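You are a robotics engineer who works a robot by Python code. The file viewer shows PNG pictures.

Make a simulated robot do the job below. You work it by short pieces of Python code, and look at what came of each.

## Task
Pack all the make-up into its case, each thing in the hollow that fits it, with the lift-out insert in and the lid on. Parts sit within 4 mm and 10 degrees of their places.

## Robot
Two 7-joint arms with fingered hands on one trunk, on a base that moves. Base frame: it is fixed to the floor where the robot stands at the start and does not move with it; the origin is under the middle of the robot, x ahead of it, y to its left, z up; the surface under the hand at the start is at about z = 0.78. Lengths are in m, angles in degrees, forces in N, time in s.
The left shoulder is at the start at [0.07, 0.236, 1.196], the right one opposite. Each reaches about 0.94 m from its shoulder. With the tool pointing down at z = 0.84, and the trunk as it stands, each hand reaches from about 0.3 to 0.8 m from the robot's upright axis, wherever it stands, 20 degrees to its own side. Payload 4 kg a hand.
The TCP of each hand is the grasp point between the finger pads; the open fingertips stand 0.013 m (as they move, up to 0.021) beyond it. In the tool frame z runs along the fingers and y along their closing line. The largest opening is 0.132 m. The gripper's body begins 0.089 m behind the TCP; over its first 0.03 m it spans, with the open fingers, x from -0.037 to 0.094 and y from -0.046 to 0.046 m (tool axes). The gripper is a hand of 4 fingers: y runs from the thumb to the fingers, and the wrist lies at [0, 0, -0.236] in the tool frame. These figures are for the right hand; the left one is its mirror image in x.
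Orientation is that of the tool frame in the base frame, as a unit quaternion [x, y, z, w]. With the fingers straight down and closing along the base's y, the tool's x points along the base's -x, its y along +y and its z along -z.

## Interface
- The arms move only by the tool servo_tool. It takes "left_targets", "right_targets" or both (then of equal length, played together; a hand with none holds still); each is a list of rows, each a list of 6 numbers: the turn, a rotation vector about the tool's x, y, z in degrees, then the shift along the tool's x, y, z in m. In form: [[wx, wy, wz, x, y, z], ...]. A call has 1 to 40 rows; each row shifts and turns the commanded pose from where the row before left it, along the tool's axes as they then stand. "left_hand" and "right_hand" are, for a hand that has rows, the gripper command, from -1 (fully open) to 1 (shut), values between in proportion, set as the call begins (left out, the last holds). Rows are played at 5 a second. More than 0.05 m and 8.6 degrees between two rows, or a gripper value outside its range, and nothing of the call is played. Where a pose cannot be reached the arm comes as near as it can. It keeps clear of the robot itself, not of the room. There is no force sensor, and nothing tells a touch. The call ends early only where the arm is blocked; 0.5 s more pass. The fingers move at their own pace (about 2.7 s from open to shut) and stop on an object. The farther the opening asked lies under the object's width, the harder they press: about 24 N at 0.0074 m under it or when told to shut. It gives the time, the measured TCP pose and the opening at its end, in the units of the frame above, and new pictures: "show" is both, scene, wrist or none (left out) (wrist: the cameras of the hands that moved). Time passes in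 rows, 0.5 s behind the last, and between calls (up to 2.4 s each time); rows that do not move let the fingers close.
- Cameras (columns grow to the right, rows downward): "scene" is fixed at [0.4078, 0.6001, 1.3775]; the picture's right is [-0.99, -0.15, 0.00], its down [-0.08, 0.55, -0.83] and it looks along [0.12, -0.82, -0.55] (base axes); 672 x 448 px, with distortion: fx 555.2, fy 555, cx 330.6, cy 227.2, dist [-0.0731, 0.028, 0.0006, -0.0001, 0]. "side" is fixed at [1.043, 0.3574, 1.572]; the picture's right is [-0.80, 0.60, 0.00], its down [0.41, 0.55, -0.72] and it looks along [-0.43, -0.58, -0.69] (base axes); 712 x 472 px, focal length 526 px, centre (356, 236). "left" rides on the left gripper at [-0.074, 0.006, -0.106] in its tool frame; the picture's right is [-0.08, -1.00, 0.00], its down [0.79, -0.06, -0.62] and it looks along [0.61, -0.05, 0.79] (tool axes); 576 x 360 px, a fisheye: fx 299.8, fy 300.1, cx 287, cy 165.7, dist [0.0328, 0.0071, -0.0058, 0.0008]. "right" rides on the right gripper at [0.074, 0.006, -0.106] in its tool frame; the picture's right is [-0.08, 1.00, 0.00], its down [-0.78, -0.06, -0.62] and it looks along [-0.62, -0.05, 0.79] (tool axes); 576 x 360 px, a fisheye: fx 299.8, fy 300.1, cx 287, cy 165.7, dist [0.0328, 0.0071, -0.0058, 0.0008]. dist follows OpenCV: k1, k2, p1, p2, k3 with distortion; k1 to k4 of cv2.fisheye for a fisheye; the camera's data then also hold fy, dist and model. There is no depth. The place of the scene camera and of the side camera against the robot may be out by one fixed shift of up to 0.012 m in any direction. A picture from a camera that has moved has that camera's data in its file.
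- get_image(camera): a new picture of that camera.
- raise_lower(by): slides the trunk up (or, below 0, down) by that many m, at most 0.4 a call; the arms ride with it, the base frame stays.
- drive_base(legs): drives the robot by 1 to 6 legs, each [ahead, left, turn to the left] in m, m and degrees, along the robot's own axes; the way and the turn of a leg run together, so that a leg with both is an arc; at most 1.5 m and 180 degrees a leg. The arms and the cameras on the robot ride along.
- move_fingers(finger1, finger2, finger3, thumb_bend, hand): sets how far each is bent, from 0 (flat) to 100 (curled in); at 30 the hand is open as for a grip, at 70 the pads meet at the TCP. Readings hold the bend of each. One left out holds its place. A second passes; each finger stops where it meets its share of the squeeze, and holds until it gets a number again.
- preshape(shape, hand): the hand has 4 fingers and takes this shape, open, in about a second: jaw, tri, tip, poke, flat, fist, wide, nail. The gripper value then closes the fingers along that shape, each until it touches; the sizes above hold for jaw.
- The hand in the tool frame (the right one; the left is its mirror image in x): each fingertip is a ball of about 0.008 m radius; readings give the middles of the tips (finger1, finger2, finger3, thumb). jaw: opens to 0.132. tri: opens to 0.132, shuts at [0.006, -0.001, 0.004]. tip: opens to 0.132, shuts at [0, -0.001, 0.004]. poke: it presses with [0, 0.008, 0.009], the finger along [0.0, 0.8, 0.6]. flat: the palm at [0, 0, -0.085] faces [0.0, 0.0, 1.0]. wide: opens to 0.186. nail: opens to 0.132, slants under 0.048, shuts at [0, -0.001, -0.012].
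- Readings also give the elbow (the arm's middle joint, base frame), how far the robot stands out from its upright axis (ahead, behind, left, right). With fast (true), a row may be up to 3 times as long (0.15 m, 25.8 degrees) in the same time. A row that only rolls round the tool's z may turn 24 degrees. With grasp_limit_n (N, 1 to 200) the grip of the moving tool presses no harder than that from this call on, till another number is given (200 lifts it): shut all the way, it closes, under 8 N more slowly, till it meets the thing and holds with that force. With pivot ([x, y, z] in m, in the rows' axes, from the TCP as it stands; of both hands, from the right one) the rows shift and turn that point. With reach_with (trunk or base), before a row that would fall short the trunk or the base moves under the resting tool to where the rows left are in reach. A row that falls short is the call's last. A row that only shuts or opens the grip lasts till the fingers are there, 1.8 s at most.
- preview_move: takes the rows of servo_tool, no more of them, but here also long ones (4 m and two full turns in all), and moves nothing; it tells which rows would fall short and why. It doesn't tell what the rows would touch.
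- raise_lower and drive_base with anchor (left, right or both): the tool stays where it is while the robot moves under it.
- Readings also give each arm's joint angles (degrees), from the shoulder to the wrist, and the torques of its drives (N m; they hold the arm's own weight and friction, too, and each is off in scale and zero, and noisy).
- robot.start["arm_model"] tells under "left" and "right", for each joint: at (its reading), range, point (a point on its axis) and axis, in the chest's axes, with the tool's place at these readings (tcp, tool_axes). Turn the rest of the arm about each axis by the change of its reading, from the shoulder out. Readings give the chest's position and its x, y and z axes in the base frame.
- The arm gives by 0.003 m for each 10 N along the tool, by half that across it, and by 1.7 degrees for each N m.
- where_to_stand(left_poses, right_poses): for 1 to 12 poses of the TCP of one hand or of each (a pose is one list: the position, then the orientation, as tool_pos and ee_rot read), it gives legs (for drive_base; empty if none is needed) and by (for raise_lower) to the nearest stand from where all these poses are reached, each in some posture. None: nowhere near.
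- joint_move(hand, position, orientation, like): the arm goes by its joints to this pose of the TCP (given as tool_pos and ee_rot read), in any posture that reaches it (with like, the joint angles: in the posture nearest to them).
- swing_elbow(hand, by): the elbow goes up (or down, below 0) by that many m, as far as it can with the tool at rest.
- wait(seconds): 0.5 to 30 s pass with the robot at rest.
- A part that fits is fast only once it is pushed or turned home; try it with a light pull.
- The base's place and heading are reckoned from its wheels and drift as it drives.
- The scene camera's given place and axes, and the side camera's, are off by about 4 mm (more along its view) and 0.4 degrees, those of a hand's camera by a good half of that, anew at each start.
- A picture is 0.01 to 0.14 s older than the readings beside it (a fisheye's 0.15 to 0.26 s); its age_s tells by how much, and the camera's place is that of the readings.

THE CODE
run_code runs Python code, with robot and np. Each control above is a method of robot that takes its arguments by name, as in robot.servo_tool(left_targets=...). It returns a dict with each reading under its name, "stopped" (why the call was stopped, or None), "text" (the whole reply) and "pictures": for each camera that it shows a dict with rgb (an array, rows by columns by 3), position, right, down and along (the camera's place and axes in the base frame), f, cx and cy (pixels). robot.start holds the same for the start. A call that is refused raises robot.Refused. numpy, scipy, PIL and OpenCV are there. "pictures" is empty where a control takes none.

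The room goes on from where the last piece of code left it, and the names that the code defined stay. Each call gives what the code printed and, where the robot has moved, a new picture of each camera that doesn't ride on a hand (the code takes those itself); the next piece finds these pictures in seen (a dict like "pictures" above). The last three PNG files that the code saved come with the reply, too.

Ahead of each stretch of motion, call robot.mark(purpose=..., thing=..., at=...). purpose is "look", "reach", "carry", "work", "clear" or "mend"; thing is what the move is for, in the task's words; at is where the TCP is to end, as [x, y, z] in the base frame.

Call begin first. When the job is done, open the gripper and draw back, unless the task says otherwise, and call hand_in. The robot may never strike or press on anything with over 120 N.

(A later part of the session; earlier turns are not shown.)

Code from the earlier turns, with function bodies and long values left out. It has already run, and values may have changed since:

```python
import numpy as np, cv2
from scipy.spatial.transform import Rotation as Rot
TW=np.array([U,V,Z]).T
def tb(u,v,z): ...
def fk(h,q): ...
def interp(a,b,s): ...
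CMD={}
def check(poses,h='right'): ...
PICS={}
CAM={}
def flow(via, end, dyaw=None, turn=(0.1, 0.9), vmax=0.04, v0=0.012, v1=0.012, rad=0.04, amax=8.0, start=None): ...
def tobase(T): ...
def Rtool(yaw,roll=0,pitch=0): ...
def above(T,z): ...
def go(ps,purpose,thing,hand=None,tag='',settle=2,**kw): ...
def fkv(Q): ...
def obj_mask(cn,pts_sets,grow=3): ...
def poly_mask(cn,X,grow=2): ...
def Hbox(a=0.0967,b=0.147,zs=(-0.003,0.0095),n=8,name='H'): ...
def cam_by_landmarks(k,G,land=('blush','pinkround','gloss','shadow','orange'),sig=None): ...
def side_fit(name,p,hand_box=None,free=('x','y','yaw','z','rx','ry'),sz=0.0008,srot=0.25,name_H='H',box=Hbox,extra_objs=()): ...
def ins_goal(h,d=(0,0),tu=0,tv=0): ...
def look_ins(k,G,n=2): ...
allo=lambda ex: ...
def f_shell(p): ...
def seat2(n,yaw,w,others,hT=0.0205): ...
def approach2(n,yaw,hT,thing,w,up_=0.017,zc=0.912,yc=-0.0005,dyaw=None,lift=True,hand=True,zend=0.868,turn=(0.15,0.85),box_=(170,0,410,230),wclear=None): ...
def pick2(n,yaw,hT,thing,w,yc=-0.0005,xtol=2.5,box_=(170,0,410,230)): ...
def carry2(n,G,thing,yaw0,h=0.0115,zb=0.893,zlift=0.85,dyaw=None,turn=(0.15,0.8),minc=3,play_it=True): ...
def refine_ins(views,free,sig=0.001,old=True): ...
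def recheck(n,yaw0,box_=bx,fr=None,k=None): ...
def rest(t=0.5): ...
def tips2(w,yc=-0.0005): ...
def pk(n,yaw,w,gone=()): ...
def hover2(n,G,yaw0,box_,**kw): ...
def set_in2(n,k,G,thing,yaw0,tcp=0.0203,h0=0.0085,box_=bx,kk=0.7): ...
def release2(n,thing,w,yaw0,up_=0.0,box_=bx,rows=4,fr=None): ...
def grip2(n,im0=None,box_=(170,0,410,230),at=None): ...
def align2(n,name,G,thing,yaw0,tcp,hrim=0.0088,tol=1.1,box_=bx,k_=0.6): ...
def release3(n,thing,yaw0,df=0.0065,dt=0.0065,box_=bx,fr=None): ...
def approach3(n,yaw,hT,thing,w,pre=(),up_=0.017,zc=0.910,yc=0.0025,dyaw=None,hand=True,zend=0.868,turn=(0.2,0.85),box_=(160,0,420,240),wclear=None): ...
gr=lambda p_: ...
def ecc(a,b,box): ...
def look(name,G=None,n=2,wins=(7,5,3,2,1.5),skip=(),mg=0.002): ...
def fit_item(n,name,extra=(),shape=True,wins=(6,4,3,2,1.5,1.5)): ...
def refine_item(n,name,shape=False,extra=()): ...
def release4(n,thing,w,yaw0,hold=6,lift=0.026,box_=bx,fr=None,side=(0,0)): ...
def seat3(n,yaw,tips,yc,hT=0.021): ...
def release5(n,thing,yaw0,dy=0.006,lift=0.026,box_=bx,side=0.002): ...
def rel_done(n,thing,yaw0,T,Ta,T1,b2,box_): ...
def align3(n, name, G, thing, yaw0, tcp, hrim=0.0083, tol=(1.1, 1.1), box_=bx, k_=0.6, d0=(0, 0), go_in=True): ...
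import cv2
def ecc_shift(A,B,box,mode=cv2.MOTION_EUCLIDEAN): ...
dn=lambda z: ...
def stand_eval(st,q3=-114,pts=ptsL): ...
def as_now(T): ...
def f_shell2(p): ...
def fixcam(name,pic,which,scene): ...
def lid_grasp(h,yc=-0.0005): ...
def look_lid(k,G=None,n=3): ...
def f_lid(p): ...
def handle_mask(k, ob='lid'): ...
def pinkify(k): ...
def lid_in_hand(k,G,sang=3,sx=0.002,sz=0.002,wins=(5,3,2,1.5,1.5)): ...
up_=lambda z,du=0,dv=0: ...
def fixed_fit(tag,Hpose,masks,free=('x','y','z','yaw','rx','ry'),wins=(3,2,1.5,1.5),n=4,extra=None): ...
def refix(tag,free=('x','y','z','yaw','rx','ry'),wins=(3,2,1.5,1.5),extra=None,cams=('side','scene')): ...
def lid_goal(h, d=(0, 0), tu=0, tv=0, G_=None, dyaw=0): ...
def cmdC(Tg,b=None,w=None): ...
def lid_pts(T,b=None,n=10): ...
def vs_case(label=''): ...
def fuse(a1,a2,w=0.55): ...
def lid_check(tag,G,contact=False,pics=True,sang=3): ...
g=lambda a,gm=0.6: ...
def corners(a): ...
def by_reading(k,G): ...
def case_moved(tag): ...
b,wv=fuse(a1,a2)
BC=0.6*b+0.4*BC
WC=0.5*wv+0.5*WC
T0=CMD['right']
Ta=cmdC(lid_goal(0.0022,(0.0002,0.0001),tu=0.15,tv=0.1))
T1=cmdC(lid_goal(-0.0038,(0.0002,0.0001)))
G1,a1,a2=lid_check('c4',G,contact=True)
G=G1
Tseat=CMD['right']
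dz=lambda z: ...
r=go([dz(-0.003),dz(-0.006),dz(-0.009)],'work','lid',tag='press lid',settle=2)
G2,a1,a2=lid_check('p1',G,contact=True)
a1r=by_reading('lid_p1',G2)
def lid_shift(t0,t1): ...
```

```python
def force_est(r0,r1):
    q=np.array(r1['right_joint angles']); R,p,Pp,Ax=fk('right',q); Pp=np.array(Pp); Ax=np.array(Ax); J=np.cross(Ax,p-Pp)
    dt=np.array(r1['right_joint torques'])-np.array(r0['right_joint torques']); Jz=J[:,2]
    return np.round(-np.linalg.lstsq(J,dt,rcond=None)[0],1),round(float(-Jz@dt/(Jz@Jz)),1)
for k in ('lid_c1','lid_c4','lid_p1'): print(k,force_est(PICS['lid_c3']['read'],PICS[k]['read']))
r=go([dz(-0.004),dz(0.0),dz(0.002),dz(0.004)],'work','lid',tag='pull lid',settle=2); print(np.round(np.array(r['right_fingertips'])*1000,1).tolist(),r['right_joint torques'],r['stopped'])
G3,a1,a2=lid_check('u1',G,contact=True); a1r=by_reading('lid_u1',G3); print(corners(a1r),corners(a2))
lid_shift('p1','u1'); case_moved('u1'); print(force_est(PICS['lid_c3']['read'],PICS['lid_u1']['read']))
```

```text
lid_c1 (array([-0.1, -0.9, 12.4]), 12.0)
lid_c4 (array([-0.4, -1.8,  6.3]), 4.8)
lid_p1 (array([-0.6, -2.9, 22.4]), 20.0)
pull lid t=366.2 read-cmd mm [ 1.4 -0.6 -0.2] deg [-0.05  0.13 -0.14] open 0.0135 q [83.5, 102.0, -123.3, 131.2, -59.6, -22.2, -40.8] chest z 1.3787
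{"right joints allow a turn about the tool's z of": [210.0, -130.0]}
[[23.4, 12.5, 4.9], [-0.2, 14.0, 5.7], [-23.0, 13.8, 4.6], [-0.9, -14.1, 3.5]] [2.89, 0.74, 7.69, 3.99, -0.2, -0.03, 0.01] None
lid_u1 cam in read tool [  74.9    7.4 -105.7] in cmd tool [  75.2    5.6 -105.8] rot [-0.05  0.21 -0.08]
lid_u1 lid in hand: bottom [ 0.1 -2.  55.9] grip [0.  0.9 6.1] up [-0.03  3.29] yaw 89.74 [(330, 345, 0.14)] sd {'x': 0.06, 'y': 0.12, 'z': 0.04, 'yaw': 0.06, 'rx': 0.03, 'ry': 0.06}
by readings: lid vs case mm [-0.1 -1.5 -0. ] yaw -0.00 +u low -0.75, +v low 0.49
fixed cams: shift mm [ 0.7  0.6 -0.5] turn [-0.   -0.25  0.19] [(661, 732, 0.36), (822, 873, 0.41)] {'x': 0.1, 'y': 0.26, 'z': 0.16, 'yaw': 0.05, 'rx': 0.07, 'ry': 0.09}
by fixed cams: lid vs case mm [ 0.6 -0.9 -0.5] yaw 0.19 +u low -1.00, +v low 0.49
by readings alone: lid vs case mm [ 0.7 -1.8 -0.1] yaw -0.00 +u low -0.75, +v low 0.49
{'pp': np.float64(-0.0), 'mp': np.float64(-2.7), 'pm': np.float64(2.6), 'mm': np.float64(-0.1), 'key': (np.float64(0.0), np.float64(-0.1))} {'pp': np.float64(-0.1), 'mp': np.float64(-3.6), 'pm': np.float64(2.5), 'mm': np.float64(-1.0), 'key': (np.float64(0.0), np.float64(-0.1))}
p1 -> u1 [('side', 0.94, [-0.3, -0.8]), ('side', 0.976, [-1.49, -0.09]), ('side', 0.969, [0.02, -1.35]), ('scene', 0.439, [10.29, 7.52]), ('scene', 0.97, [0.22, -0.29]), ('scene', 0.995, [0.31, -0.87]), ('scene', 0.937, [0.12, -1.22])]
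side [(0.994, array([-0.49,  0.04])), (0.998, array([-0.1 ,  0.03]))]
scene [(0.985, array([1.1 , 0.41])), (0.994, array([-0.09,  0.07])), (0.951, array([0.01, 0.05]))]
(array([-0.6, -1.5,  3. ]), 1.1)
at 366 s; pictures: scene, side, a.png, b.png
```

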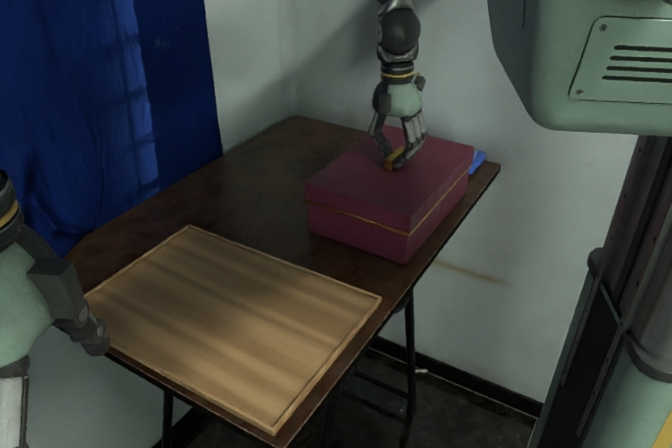

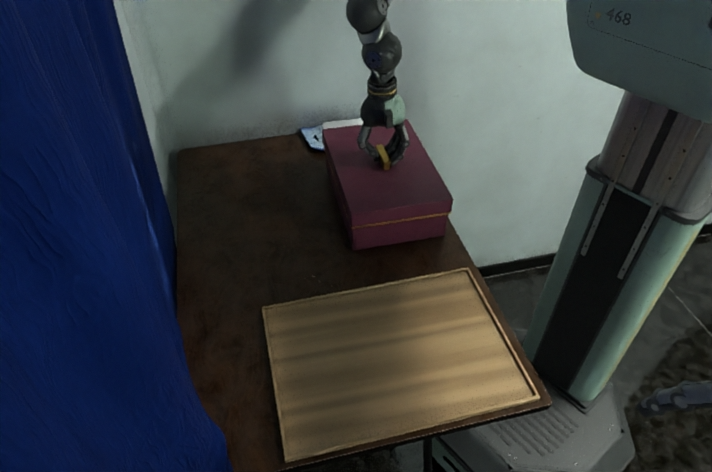

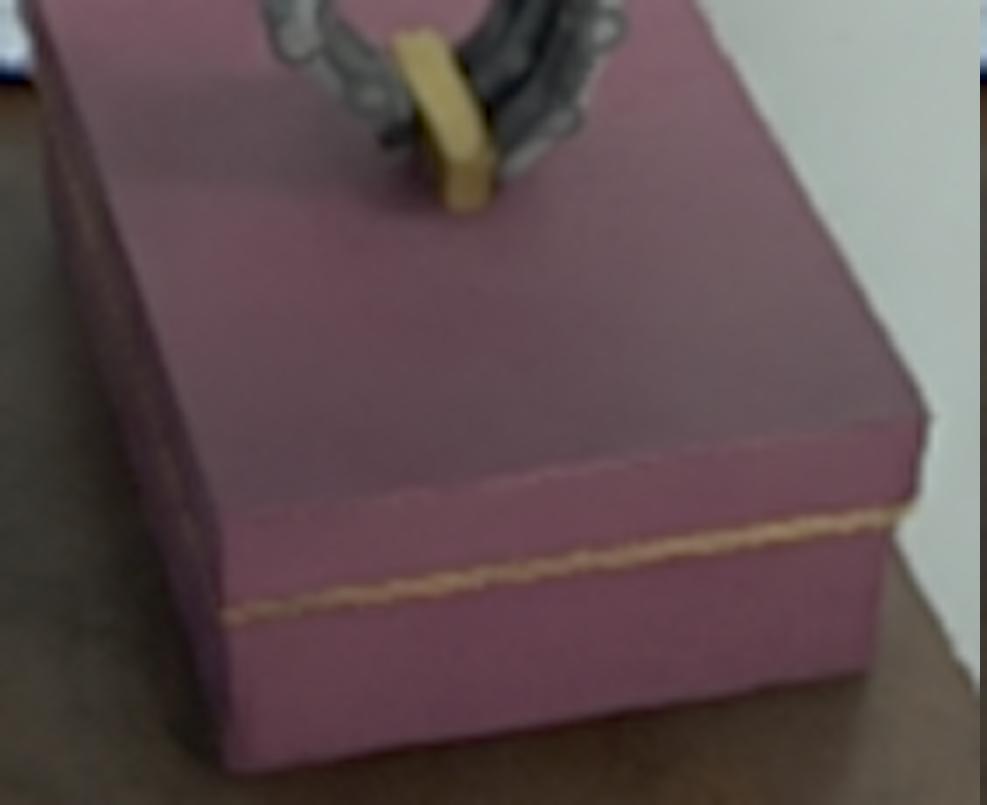

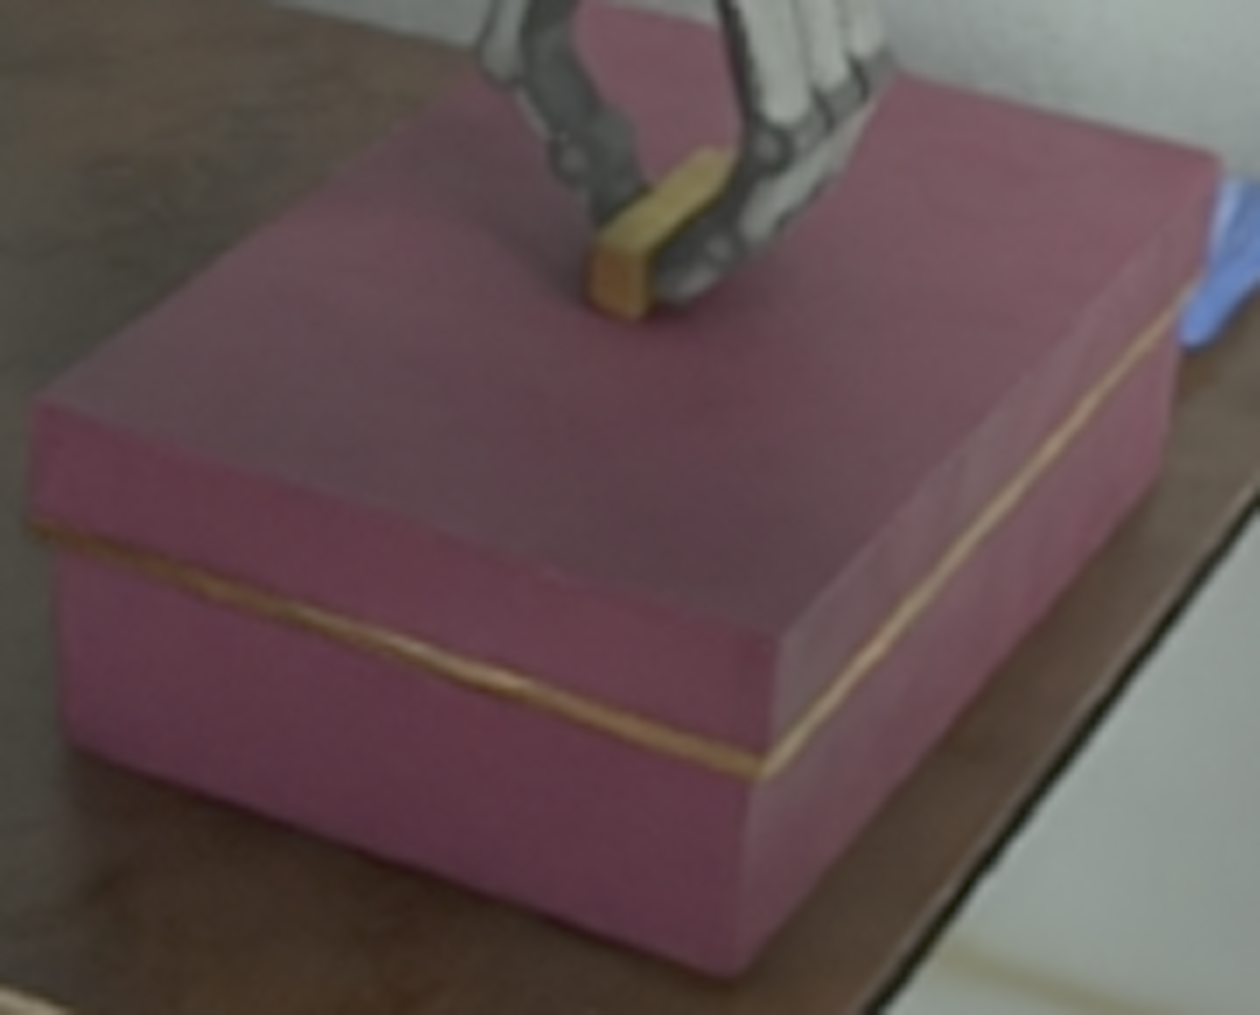

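```python
G=(Rot.from_rotvec(0.4*Rot.from_matrix(G3[0]@G1[0].T).as_rotvec()).as_matrix()@G1[0],0.6*G1[1]+0.4*G3[1])
T0=CMD['right']; Ta=cmdC(lid_goal(0.004,(0.0003,0.0006))); T1=cmdC(lid_goal(-0.0038,(0.0001,0.0005)))
print(np.round((Ta[1]-T0[1])@TW*1000,1),np.round((T1[1]-Tseat[1])@TW*1000,1))
r=go([interp(T0,Ta,0.6),Ta,Ta,interp(Ta,T1,0.35),interp(Ta,T1,0.7),T1],'work','lid',tag='lid on again',settle=2); print(np.round(np.array(r['right_fingertips'])*1000,1).tolist(),r['right_joint torques'],r['stopped'])
G4,a1,a2=lid_check('c5',G,contact=True); a1r=by_reading('lid_c5',G4); print(corners(a1r),corners(a2)); lid_shift('p1','c5')
```

```text
[0.5 0.7 3.6] [ 0.3  0.6 -0.2]
lid on again t=368.0 read-cmd mm [0.1 0.1 0.9] deg [-0.03 -0.25 -0.2 ] open 0.0132 q [83.1, 101.5, -123.3, 130.5, -58.7, -21.6, -41.2] chest z 1.3788
{"right joints allow a turn about the tool's z of": [210.0, -130.0]}
[[23.4, 12.5, 4.9], [-0.2, 14.0, 5.7], [-23.0, 13.8, 4.6], [-0.9, -14.1, 3.5]] [2.61, 0.28, 6.74, 3.69, -0.08, 0.21, 0.04] None
lid_c5 cam in read tool [  75.3    4.7 -106.4] in cmd tool [  75.7    4.3 -107. ] rot [ 0.1  -0.22 -0.15]
lid_c5 lid in hand: bottom [-0.  -1.6 55.9] grip [-0.2  0.7  6. ] up [-0.2   2.68] yaw 89.52 [(327, 343, 0.12)] sd {'x': 0.07, 'y': 0.12, 'z': 0.04, 'yaw': 0.06, 'rx': 0.03, 'ry': 0.07}
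by readings: lid vs case mm [ 0.4  0.2 -3.2] yaw 0.21 +u low 0.05, +v low 0.26
fixed cams: shift mm [0.2 0.2 0.2] turn [ 0.02 -0.32 -0.06] [(653, 736, 0.33), (828, 877, 0.44)] {'x': 0.1, 'y': 0.27, 'z': 0.16, 'yaw': 0.05, 'rx': 0.07, 'ry': 0.09}
by fixed cams: lid vs case mm [ 0.5  0.5 -2.9] yaw 0.16 +u low -0.27, +v low 0.24
by readings alone: lid vs case mm [ 0.6 -0.1 -2.9] yaw 0.21 +u low 0.05, +v low 0.26
{'pp': np.float64(-3.6), 'mp': np.float64(-3.5), 'pm': np.float64(-2.3), 'mm': np.float64(-2.1), 'key': (np.float64(-3.6), np.float64(-3.6))} {'pp': np.float64(-3.1), 'mp': np.float64(-4.0), 'pm': np.float64(-1.8), 'mm': np.float64(-2.8), 'key': (np.float64(-3.0), np.float64(-3.1))}
p1 -> c5 [('side', 0.917, [-0.38, 0.39]), ('side', 0.949, [-0.39, 0.4]), ('side', 0.996, [0.01, 0.19]), ('scene', 0.907, [-1.0, -0.06]), ('scene', 0.988, [-0.25, 0.32]), ('scene', 0.998, [-0.13, 0.14]), ('scene', 0.933, [-0.11, 0.36])]
at 368 s; pictures: scene, side, a.png, b.png
```

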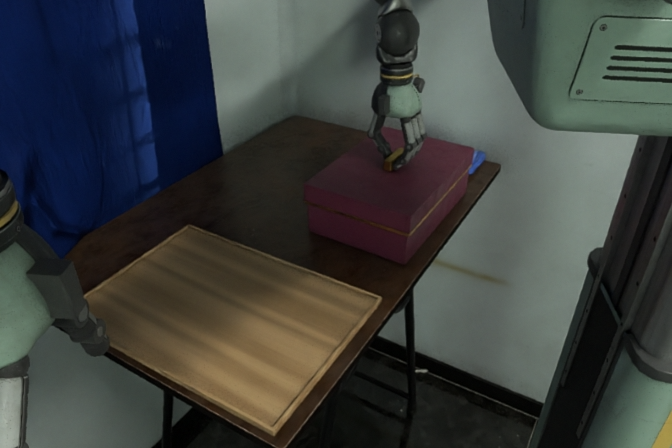

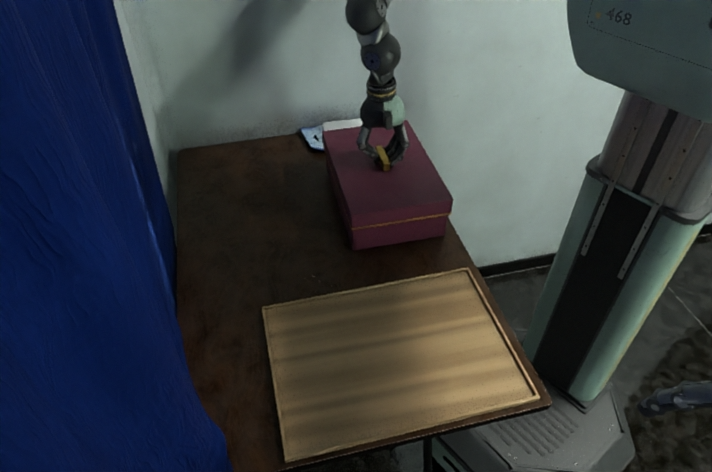

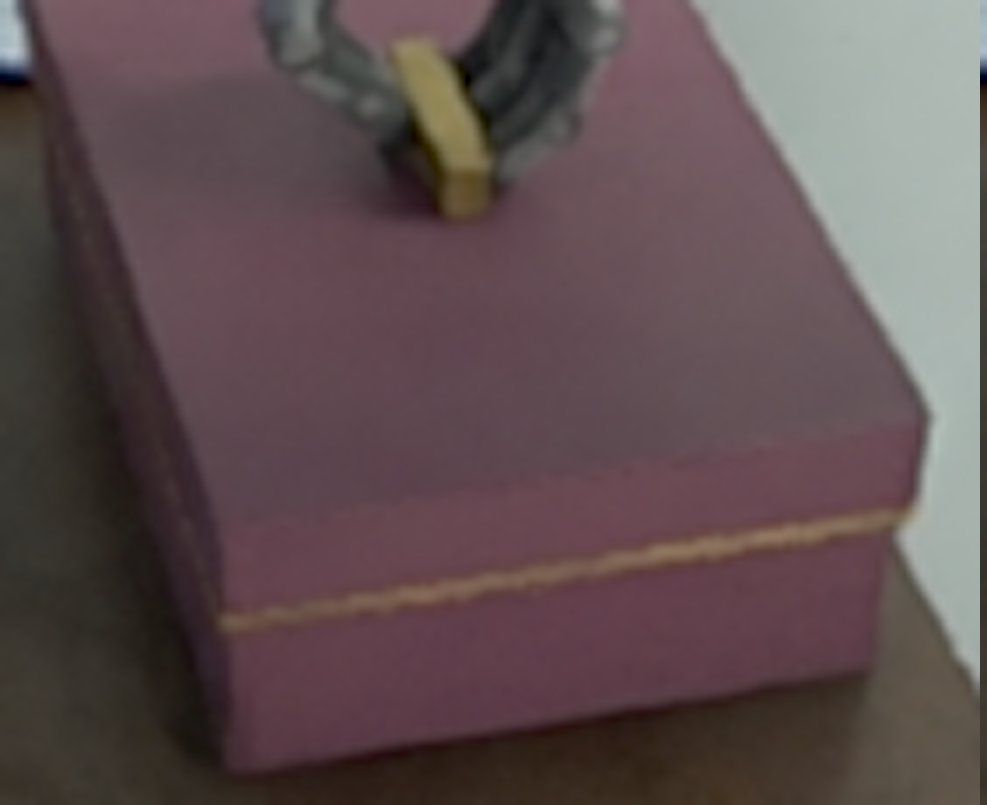

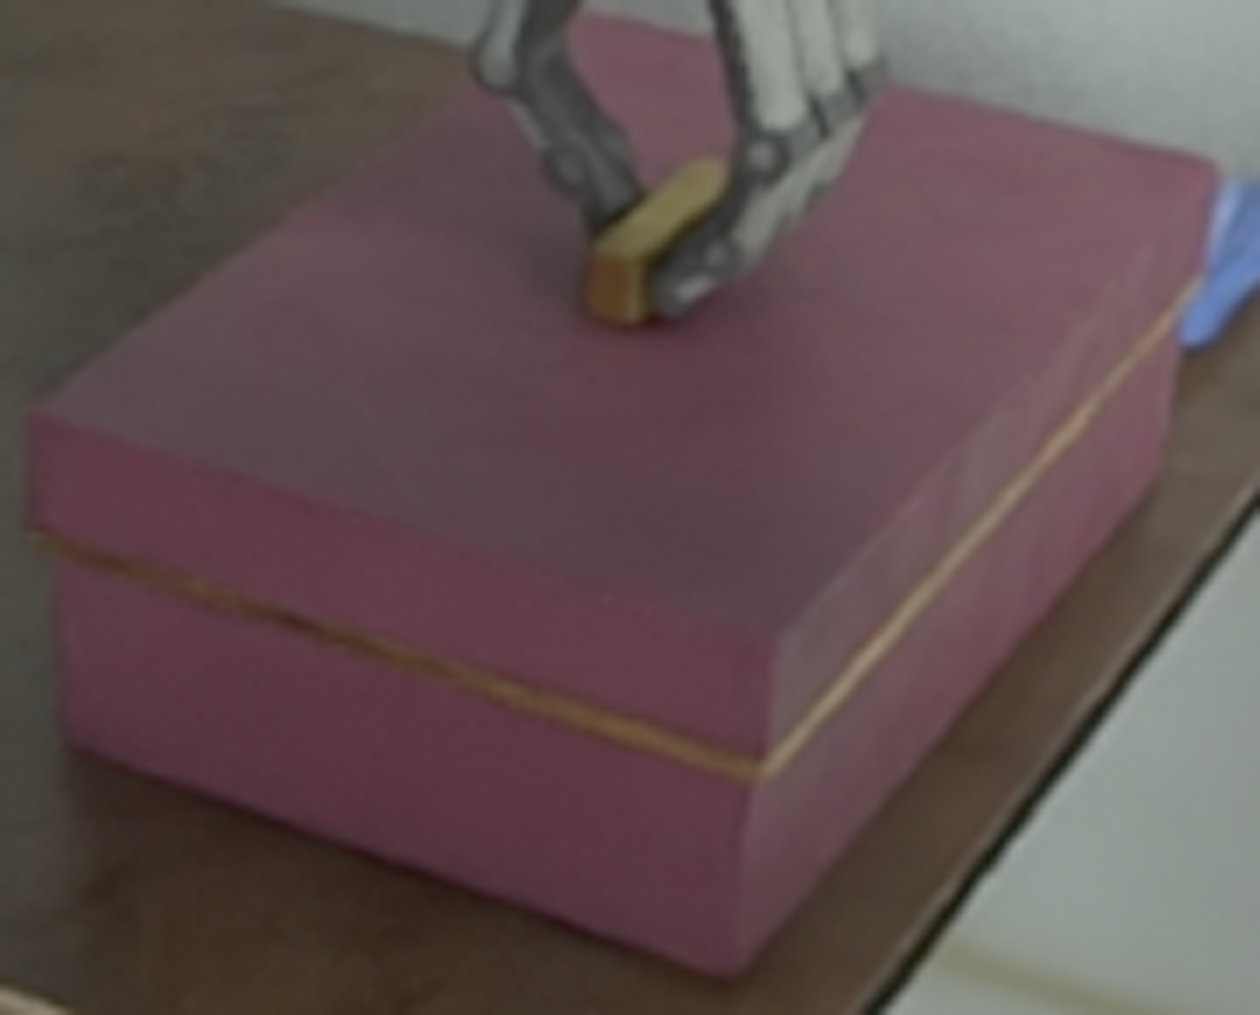

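```python
G=G4; Tseat=CMD['right']
r=go([dz(-0.004),dz(-0.009),dz(-0.0135),dz(-0.017)],'work','lid',tag='press lid 2',settle=3); print(np.round(np.array(r['right_fingertips'])*1000,1).tolist(),r['right_joint torques'],r['stopped'])
G5,a1,a2=lid_check('p2',G,contact=True); a1r=by_reading('lid_p2',G5); print(corners(a1r),corners(a2)); lid_shift('c5','p2'); print(force_est(PICS['lid_c3']['read'],PICS['lid_p2']['read']))
```

```text
press lid 2 t=369.5 read-cmd mm [ 2.3  0.  15.8] deg [ 0.32 -0.15 -0.26] open 0.0164 q [82.4, 100.7, -123.6, 129.5, -57.4, -21.6, -41.8] chest z 1.3793
{"right joints allow a turn about the tool's z of": [210.0, -130.0]}
[[22.3, 13.5, 5.2], [-0.3, 13.4, 4.2], [-23.5, 14.0, 3.9], [-0.3, -12.9, 1.7]] [-1.27, -1.66, -0.03, 1.28, 1.18, 0.65, 0.05] None
lid_p2 cam in read tool [  74.1    5.7 -106.4] in cmd tool [  74.4    4.5 -122. ] rot [ 0.4  -0.19 -0.27]
lid_p2 lid in hand: bottom [ 0.2 -0.5 52.2] grip [0.2 1.6 2.3] up [-0.03  2.39] yaw 89.71 [(346, 356, 0.12)] sd {'x': 0.05, 'y': 0.1, 'z': 0.04, 'yaw': 0.06, 'rx': 0.03, 'ry': 0.05}
by readings: lid vs case mm [ 0.4  0.5 -9.7] yaw 0.15 +u low 0.03, +v low 0.13
fixed cams: shift mm [0.3 3.4 5.4] turn [-0.33 -1.25  0.36] [(615, 740, 0.58), (705, 885, 0.72)] {'x': 0.13, 'y': 0.34, 'z': 0.19, 'yaw': 0.06, 'rx': 0.08, 'ry': 0.11}
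by fixed cams: lid vs case mm [ 0.6  3.9 -4.3] yaw 0.51 +u low -1.23, +v low 0.44
by readings alone: lid vs case mm [ 1.5  0.4 -1.1] yaw 0.15 +u low 0.03, +v low 0.13
{'pp': np.float64(-1.5), 'mp': np.float64(-1.4), 'pm': np.float64(-0.9), 'mm': np.float64(-0.8), 'key': (np.float64(-1.5), np.float64(-1.5))} {'pp': np.float64(-3.3), 'mp': np.float64(-7.6), 'pm': np.float64(-1.0), 'mm': np.float64(-5.3), 'key': (np.float64(-3.2), np.float64(-3.3))}
c5 -> p2 [('side', 0.995, [0.04, -0.02]), ('side', 0.996, [0.04, -0.03]), ('side', 1.0, [0.01, 0.02]), ('scene', 0.957, [0.37, -0.2]), ('scene', 0.997, [0.03, 0.04]), ('scene', 1.0, [-0.03, -0.01]), ('scene', 0.987, [-0.03, -0.09])]
(array([-2.7, -6.9, 46.5]), 37.6)
at 370 s; pictures: scene, side, a.png, b.png
```

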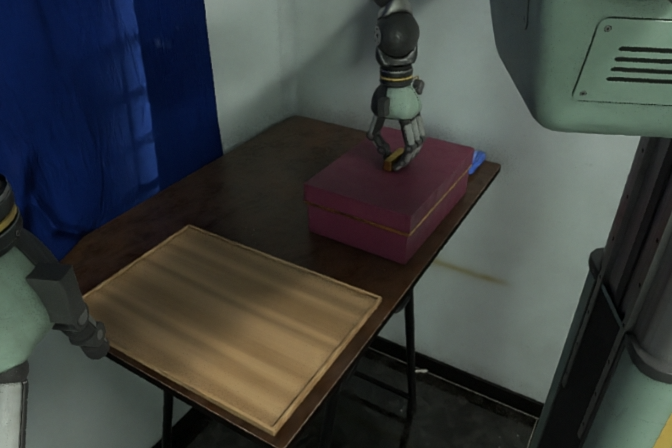

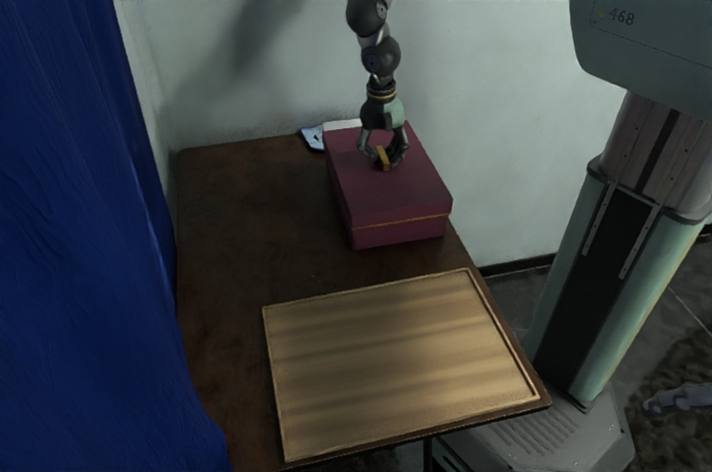

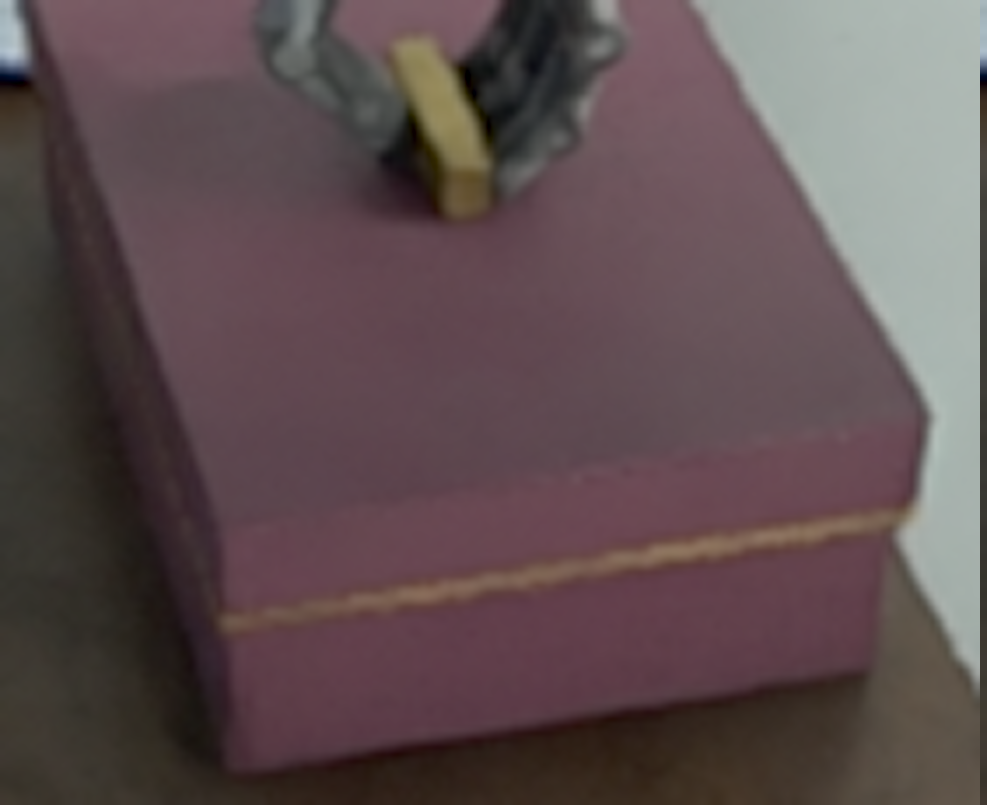

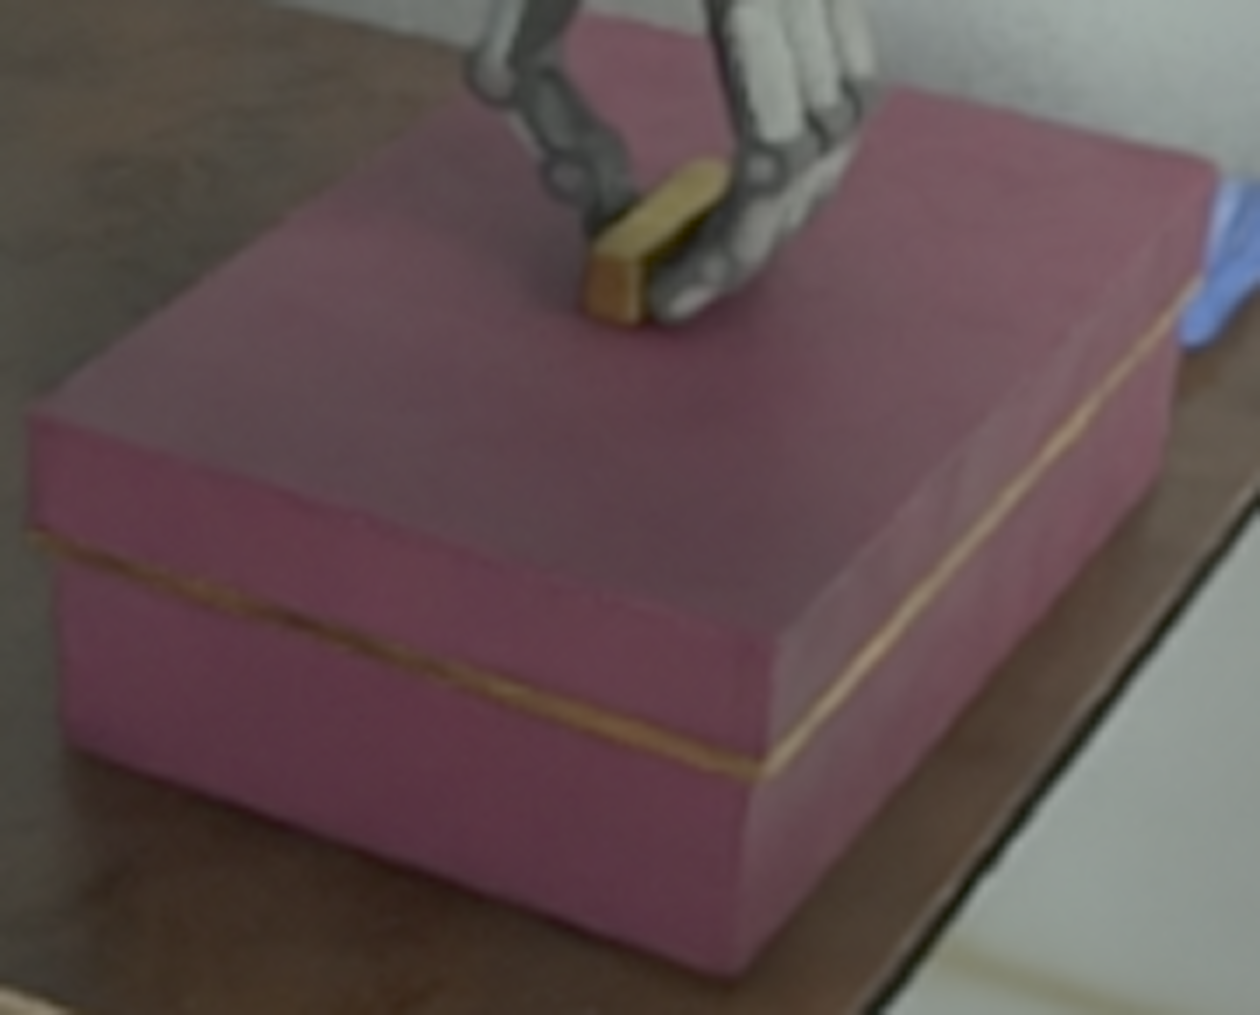

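```python
r=go([dz(-0.010),dz(-0.004),dz(-0.001),dz(0.0015)],'work','lid',tag='pull lid 2',settle=2); print(np.round(np.array(r['right_fingertips'])*1000,1).tolist(),r['right_joint torques'],r['stopped'])
G6,a1,a2=lid_check('u2',G,contact=True); a1r=by_reading('lid_u2',G6); print(corners(a1r),corners(a2))
lid_shift('p2','u2'); case_moved('u2'); print(force_est(PICS['lid_c3']['read'],PICS['lid_u2']['read']))
```

```text
pull lid 2 t=370.8 read-cmd mm [ 0.9 -0.  -0.3] deg [ 0.06 -0.18 -0.19] open 0.0144 q [82.1, 101.4, -122.5, 130.7, -58.6, -21.6, -40.9] chest z 1.3786
{"right joints allow a turn about the tool's z of": [210.0, -130.0]}
[[22.3, 13.5, 5.2], [-0.3, 14.0, 4.9], [-22.4, 14.4, 4.9], [0.5, -13.9, 2.0]] [3.69, 0.85, 7.01, 3.54, -0.19, -0.04, -0.04] None
lid_u2 cam in read tool [  74.9    7.5 -106.1] in cmd tool [  75.2    6.5 -105.6] rot [-0.03 -0.31 -0.21]
lid_u2 lid in hand: bottom [ 0.4 -0.9 54.5] grip [0.3 1.4 4.7] up [-0.2   2.69] yaw 89.79 [(333, 352, 0.13)] sd {'x': 0.07, 'y': 0.11, 'z': 0.04, 'yaw': 0.07, 'rx': 0.03, 'ry': 0.07}
by readings: lid vs case mm [-1.7  0.2 -0.7] yaw 0.00 +u low 0.18, +v low 0.17
fixed cams: shift mm [ 1.5  0.7 -0.6] turn [-0.19 -0.49 -0.15] [(632, 735, 0.33), (832, 876, 0.4)] {'x': 0.1, 'y': 0.26, 'z': 0.15, 'yaw': 0.05, 'rx': 0.06, 'ry': 0.08}
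by fixed cams: lid vs case mm [-0.2  1.  -1.3] yaw -0.15 +u low -0.32, +v low 0.35
by readings alone: lid vs case mm [-1.3  0.  -1. ] yaw 0.00 +u low 0.18, +v low 0.17
{'pp': np.float64(-1.8), 'mp': np.float64(-1.2), 'pm': np.float64(-0.9), 'mm': np.float64(-0.3), 'key': (np.float64(-1.7), np.float64(-1.8))} {'pp': np.float64(-1.6), 'mp': np.float64(-2.7), 'pm': np.float64(0.2), 'mm': np.float64(-0.9), 'key': (np.float64(-1.5), np.float64(-1.6))}
p2 -> u2 [('side', 0.952, [0.31, -0.38]), ('side', 0.986, [0.09, -0.16]), ('side', 0.99, [0.67, -0.5]), ('scene', 0.917, [0.48, 0.26]), ('scene', 0.982, [-0.2, -0.39]), ('scene', 0.993, [0.48, -0.36]), ('scene', 0.934, [-0.35, -0.74])]
side [(0.991, array([-0.52,  0.11])), (0.998, array([-0.08,  0.05]))]
scene [(0.978, array([1.72, 0.59])), (0.994, array([-0.08,  0.15])), (0.95, array([-0.26,  0.4 ]))]
(array([-1.2, -1.2,  5.1]), 2.1)
at 371 s; pictures: scene, side, a.png, b.png
```

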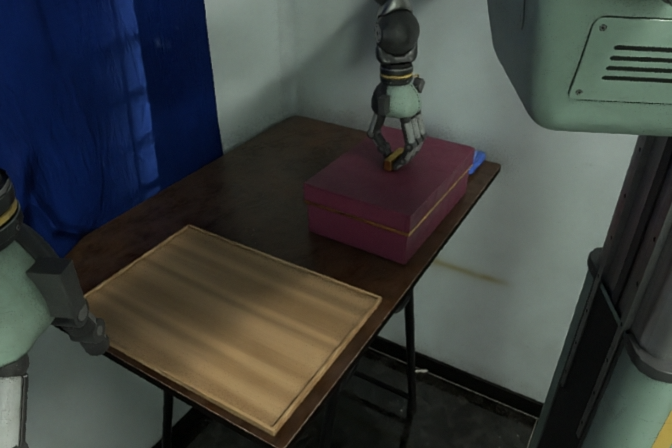

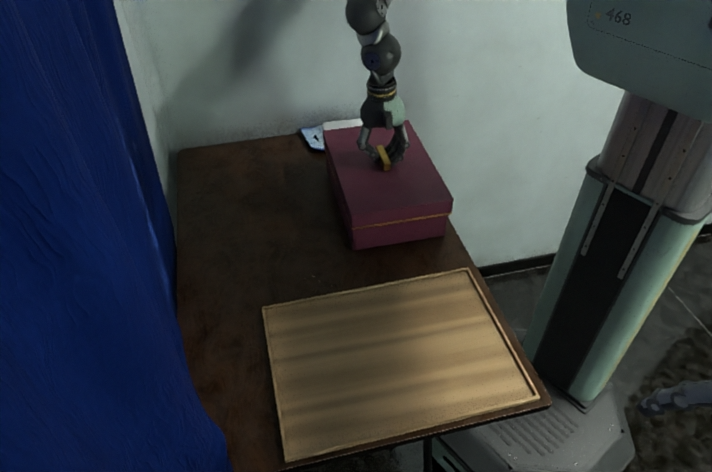

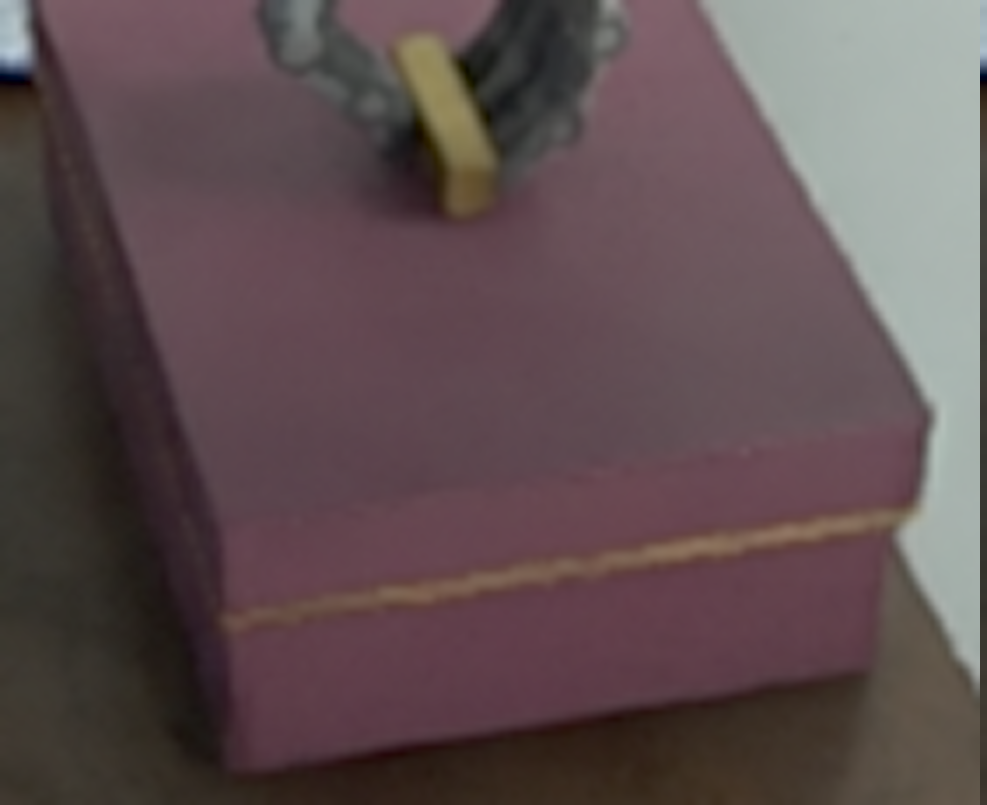

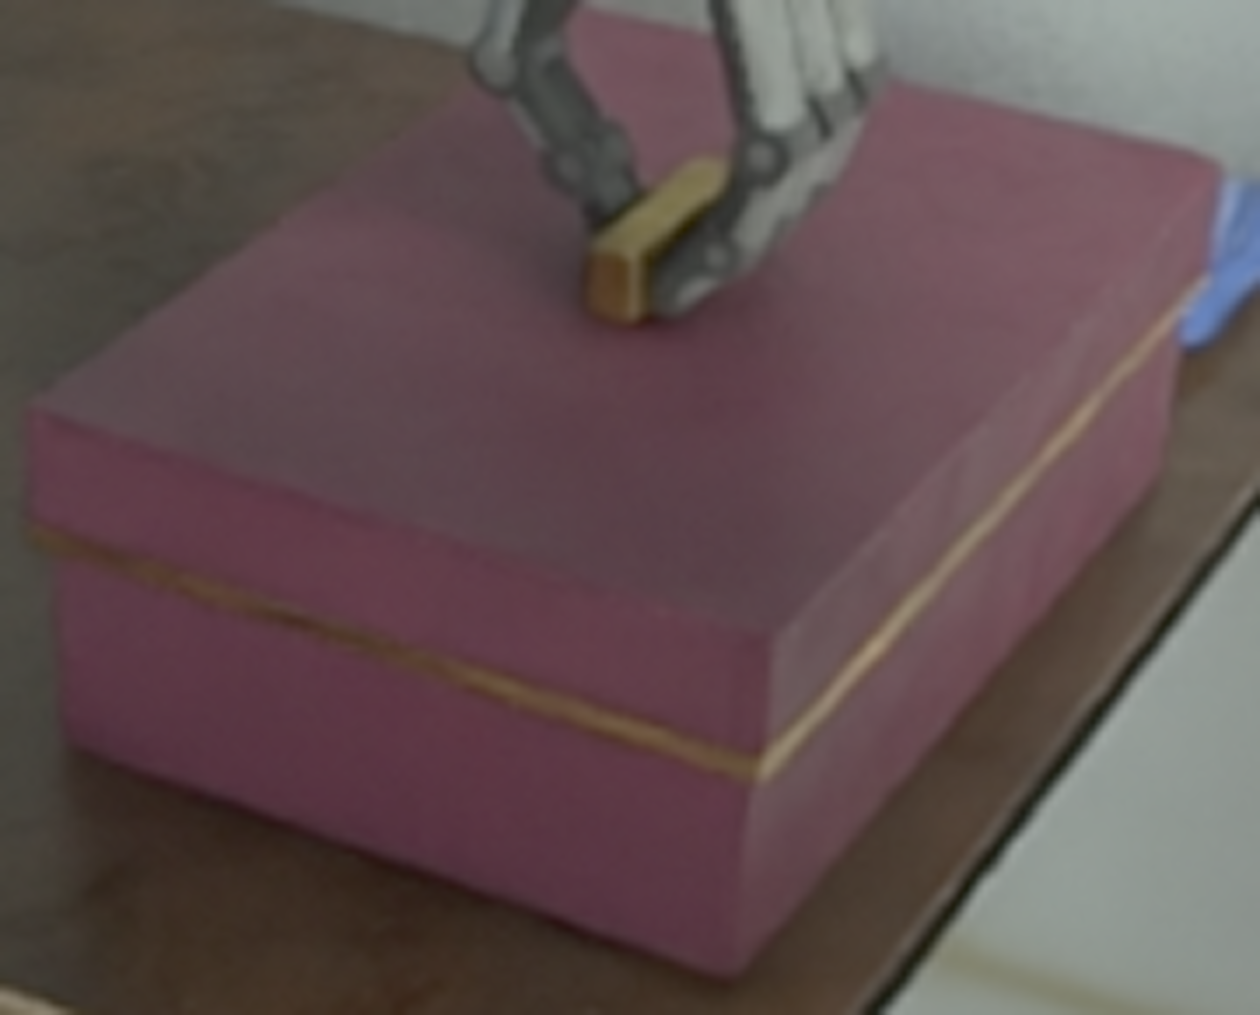

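```python
T0=CMD['right']; T1=(Tseat[0],Tseat[1]+tb(0.0006,-0.0005,-0.0028))
r=go([interp(T0,T1,0.5),T1],'carry','lid',tag='lid down',settle=2); print(np.round(np.array(r['right_fingertips'])*1000,1).tolist(),r['right_joint torques'],r['stopped'])
G7,a1,a2=lid_check('c6',G6,contact=True); a1r=by_reading('lid_c6',G7); print(corners(a1r),corners(a2)); lid_shift('p2','c6'); print(force_est(PICS['lid_c3']['read'],PICS['lid_c6']['read']))
T=CMD['right']; Tup=(T[0],T[1]+np.array([0,0,0.045])); Tend=tobase((Rtool(70),np.array([0.66,-0.06,1.03])))
ps_back=flow([above(T,T[1][2]+0.06)],Tend,turn=(0.2,0.9),start=Tup,v0=0.02,v1=0.012); print(len(ps_back),check([Tup]+ps_back)[:200])
```

```text
lid down t=371.7 read-cmd mm [-0.1  1.2  2.7] deg [ 0.06 -0.18 -0.19] open 0.0144 q [81.9, 101.3, -122.7, 130.3, -58.0, -21.5, -41.4] chest z 1.3788
{"right joints allow a turn about the tool's z of": [210.0, -130.0]}
[[22.3, 13.5, 5.2], [-0.3, 14.0, 4.9], [-22.4, 14.4, 4.9], [0.5, -13.9, 2.0]] [3.06, 0.24, 6.43, 2.83, -0.38, -0.27, 0.1] None
lid_c6 cam in read tool [  74.2    6.5 -106.4] in cmd tool [  73.4    6.7 -108.8] rot [ 0.14 -0.26 -0.21]
lid_c6 lid in hand: bottom [ 0.2 -0.8 54.3] grip [0.1 1.5 4.4] up [-0.15  2.69] yaw 89.77 [(338, 350, 0.14)] sd {'x': 0.07, 'y': 0.11, 'z': 0.04, 'yaw': 0.06, 'rx': 0.03, 'ry': 0.07}
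by readings: lid vs case mm [-0.7  0.7 -3.4] yaw 0.02 +u low -0.00, +v low 0.17
fixed cams: shift mm [ 0.7 -0.6  0.5] turn [-0.05 -0.25 -0.07] [(653, 736, 0.35), (846, 877, 0.44)] {'x': 0.1, 'y': 0.27, 'z': 0.16, 'yaw': 0.05, 'rx': 0.07, 'ry': 0.09}
by fixed cams: lid vs case mm [ 0.   0.1 -2.9] yaw -0.04 +u low -0.25, +v low 0.22
by readings alone: lid vs case mm [-0.7  1.1 -2.1] yaw 0.02 +u low -0.00, +v low 0.17
{'pp': np.float64(-2.5), 'mp': np.float64(-2.5), 'pm': np.float64(-1.6), 'mm': np.float64(-1.6), 'key': (np.float64(-2.5), np.float64(-2.5))} {'pp': np.float64(-3.1), 'mp': np.float64(-4.0), 'pm': np.float64(-1.9), 'mm': np.float64(-2.8), 'key': (np.float64(-3.0), np.float64(-3.1))}
p2 -> c6 [('side', 0.971, [0.11, -0.2]), ('side', 0.993, [0.1, -0.07]), ('side', 0.995, [0.4, -0.21]), ('scene', 0.961, [0.26, 0.23]), ('scene', 0.993, [0.1, -0.06]), ('scene', 0.995, [0.29, 0.05]), ('scene', 0.971, [0.23, -0.19])]
(array([-1.6, -1.1, 10.6]), 6.7)
8 every row is in reach
at 372 s; pictures: scene, side, a.png, b.png
```

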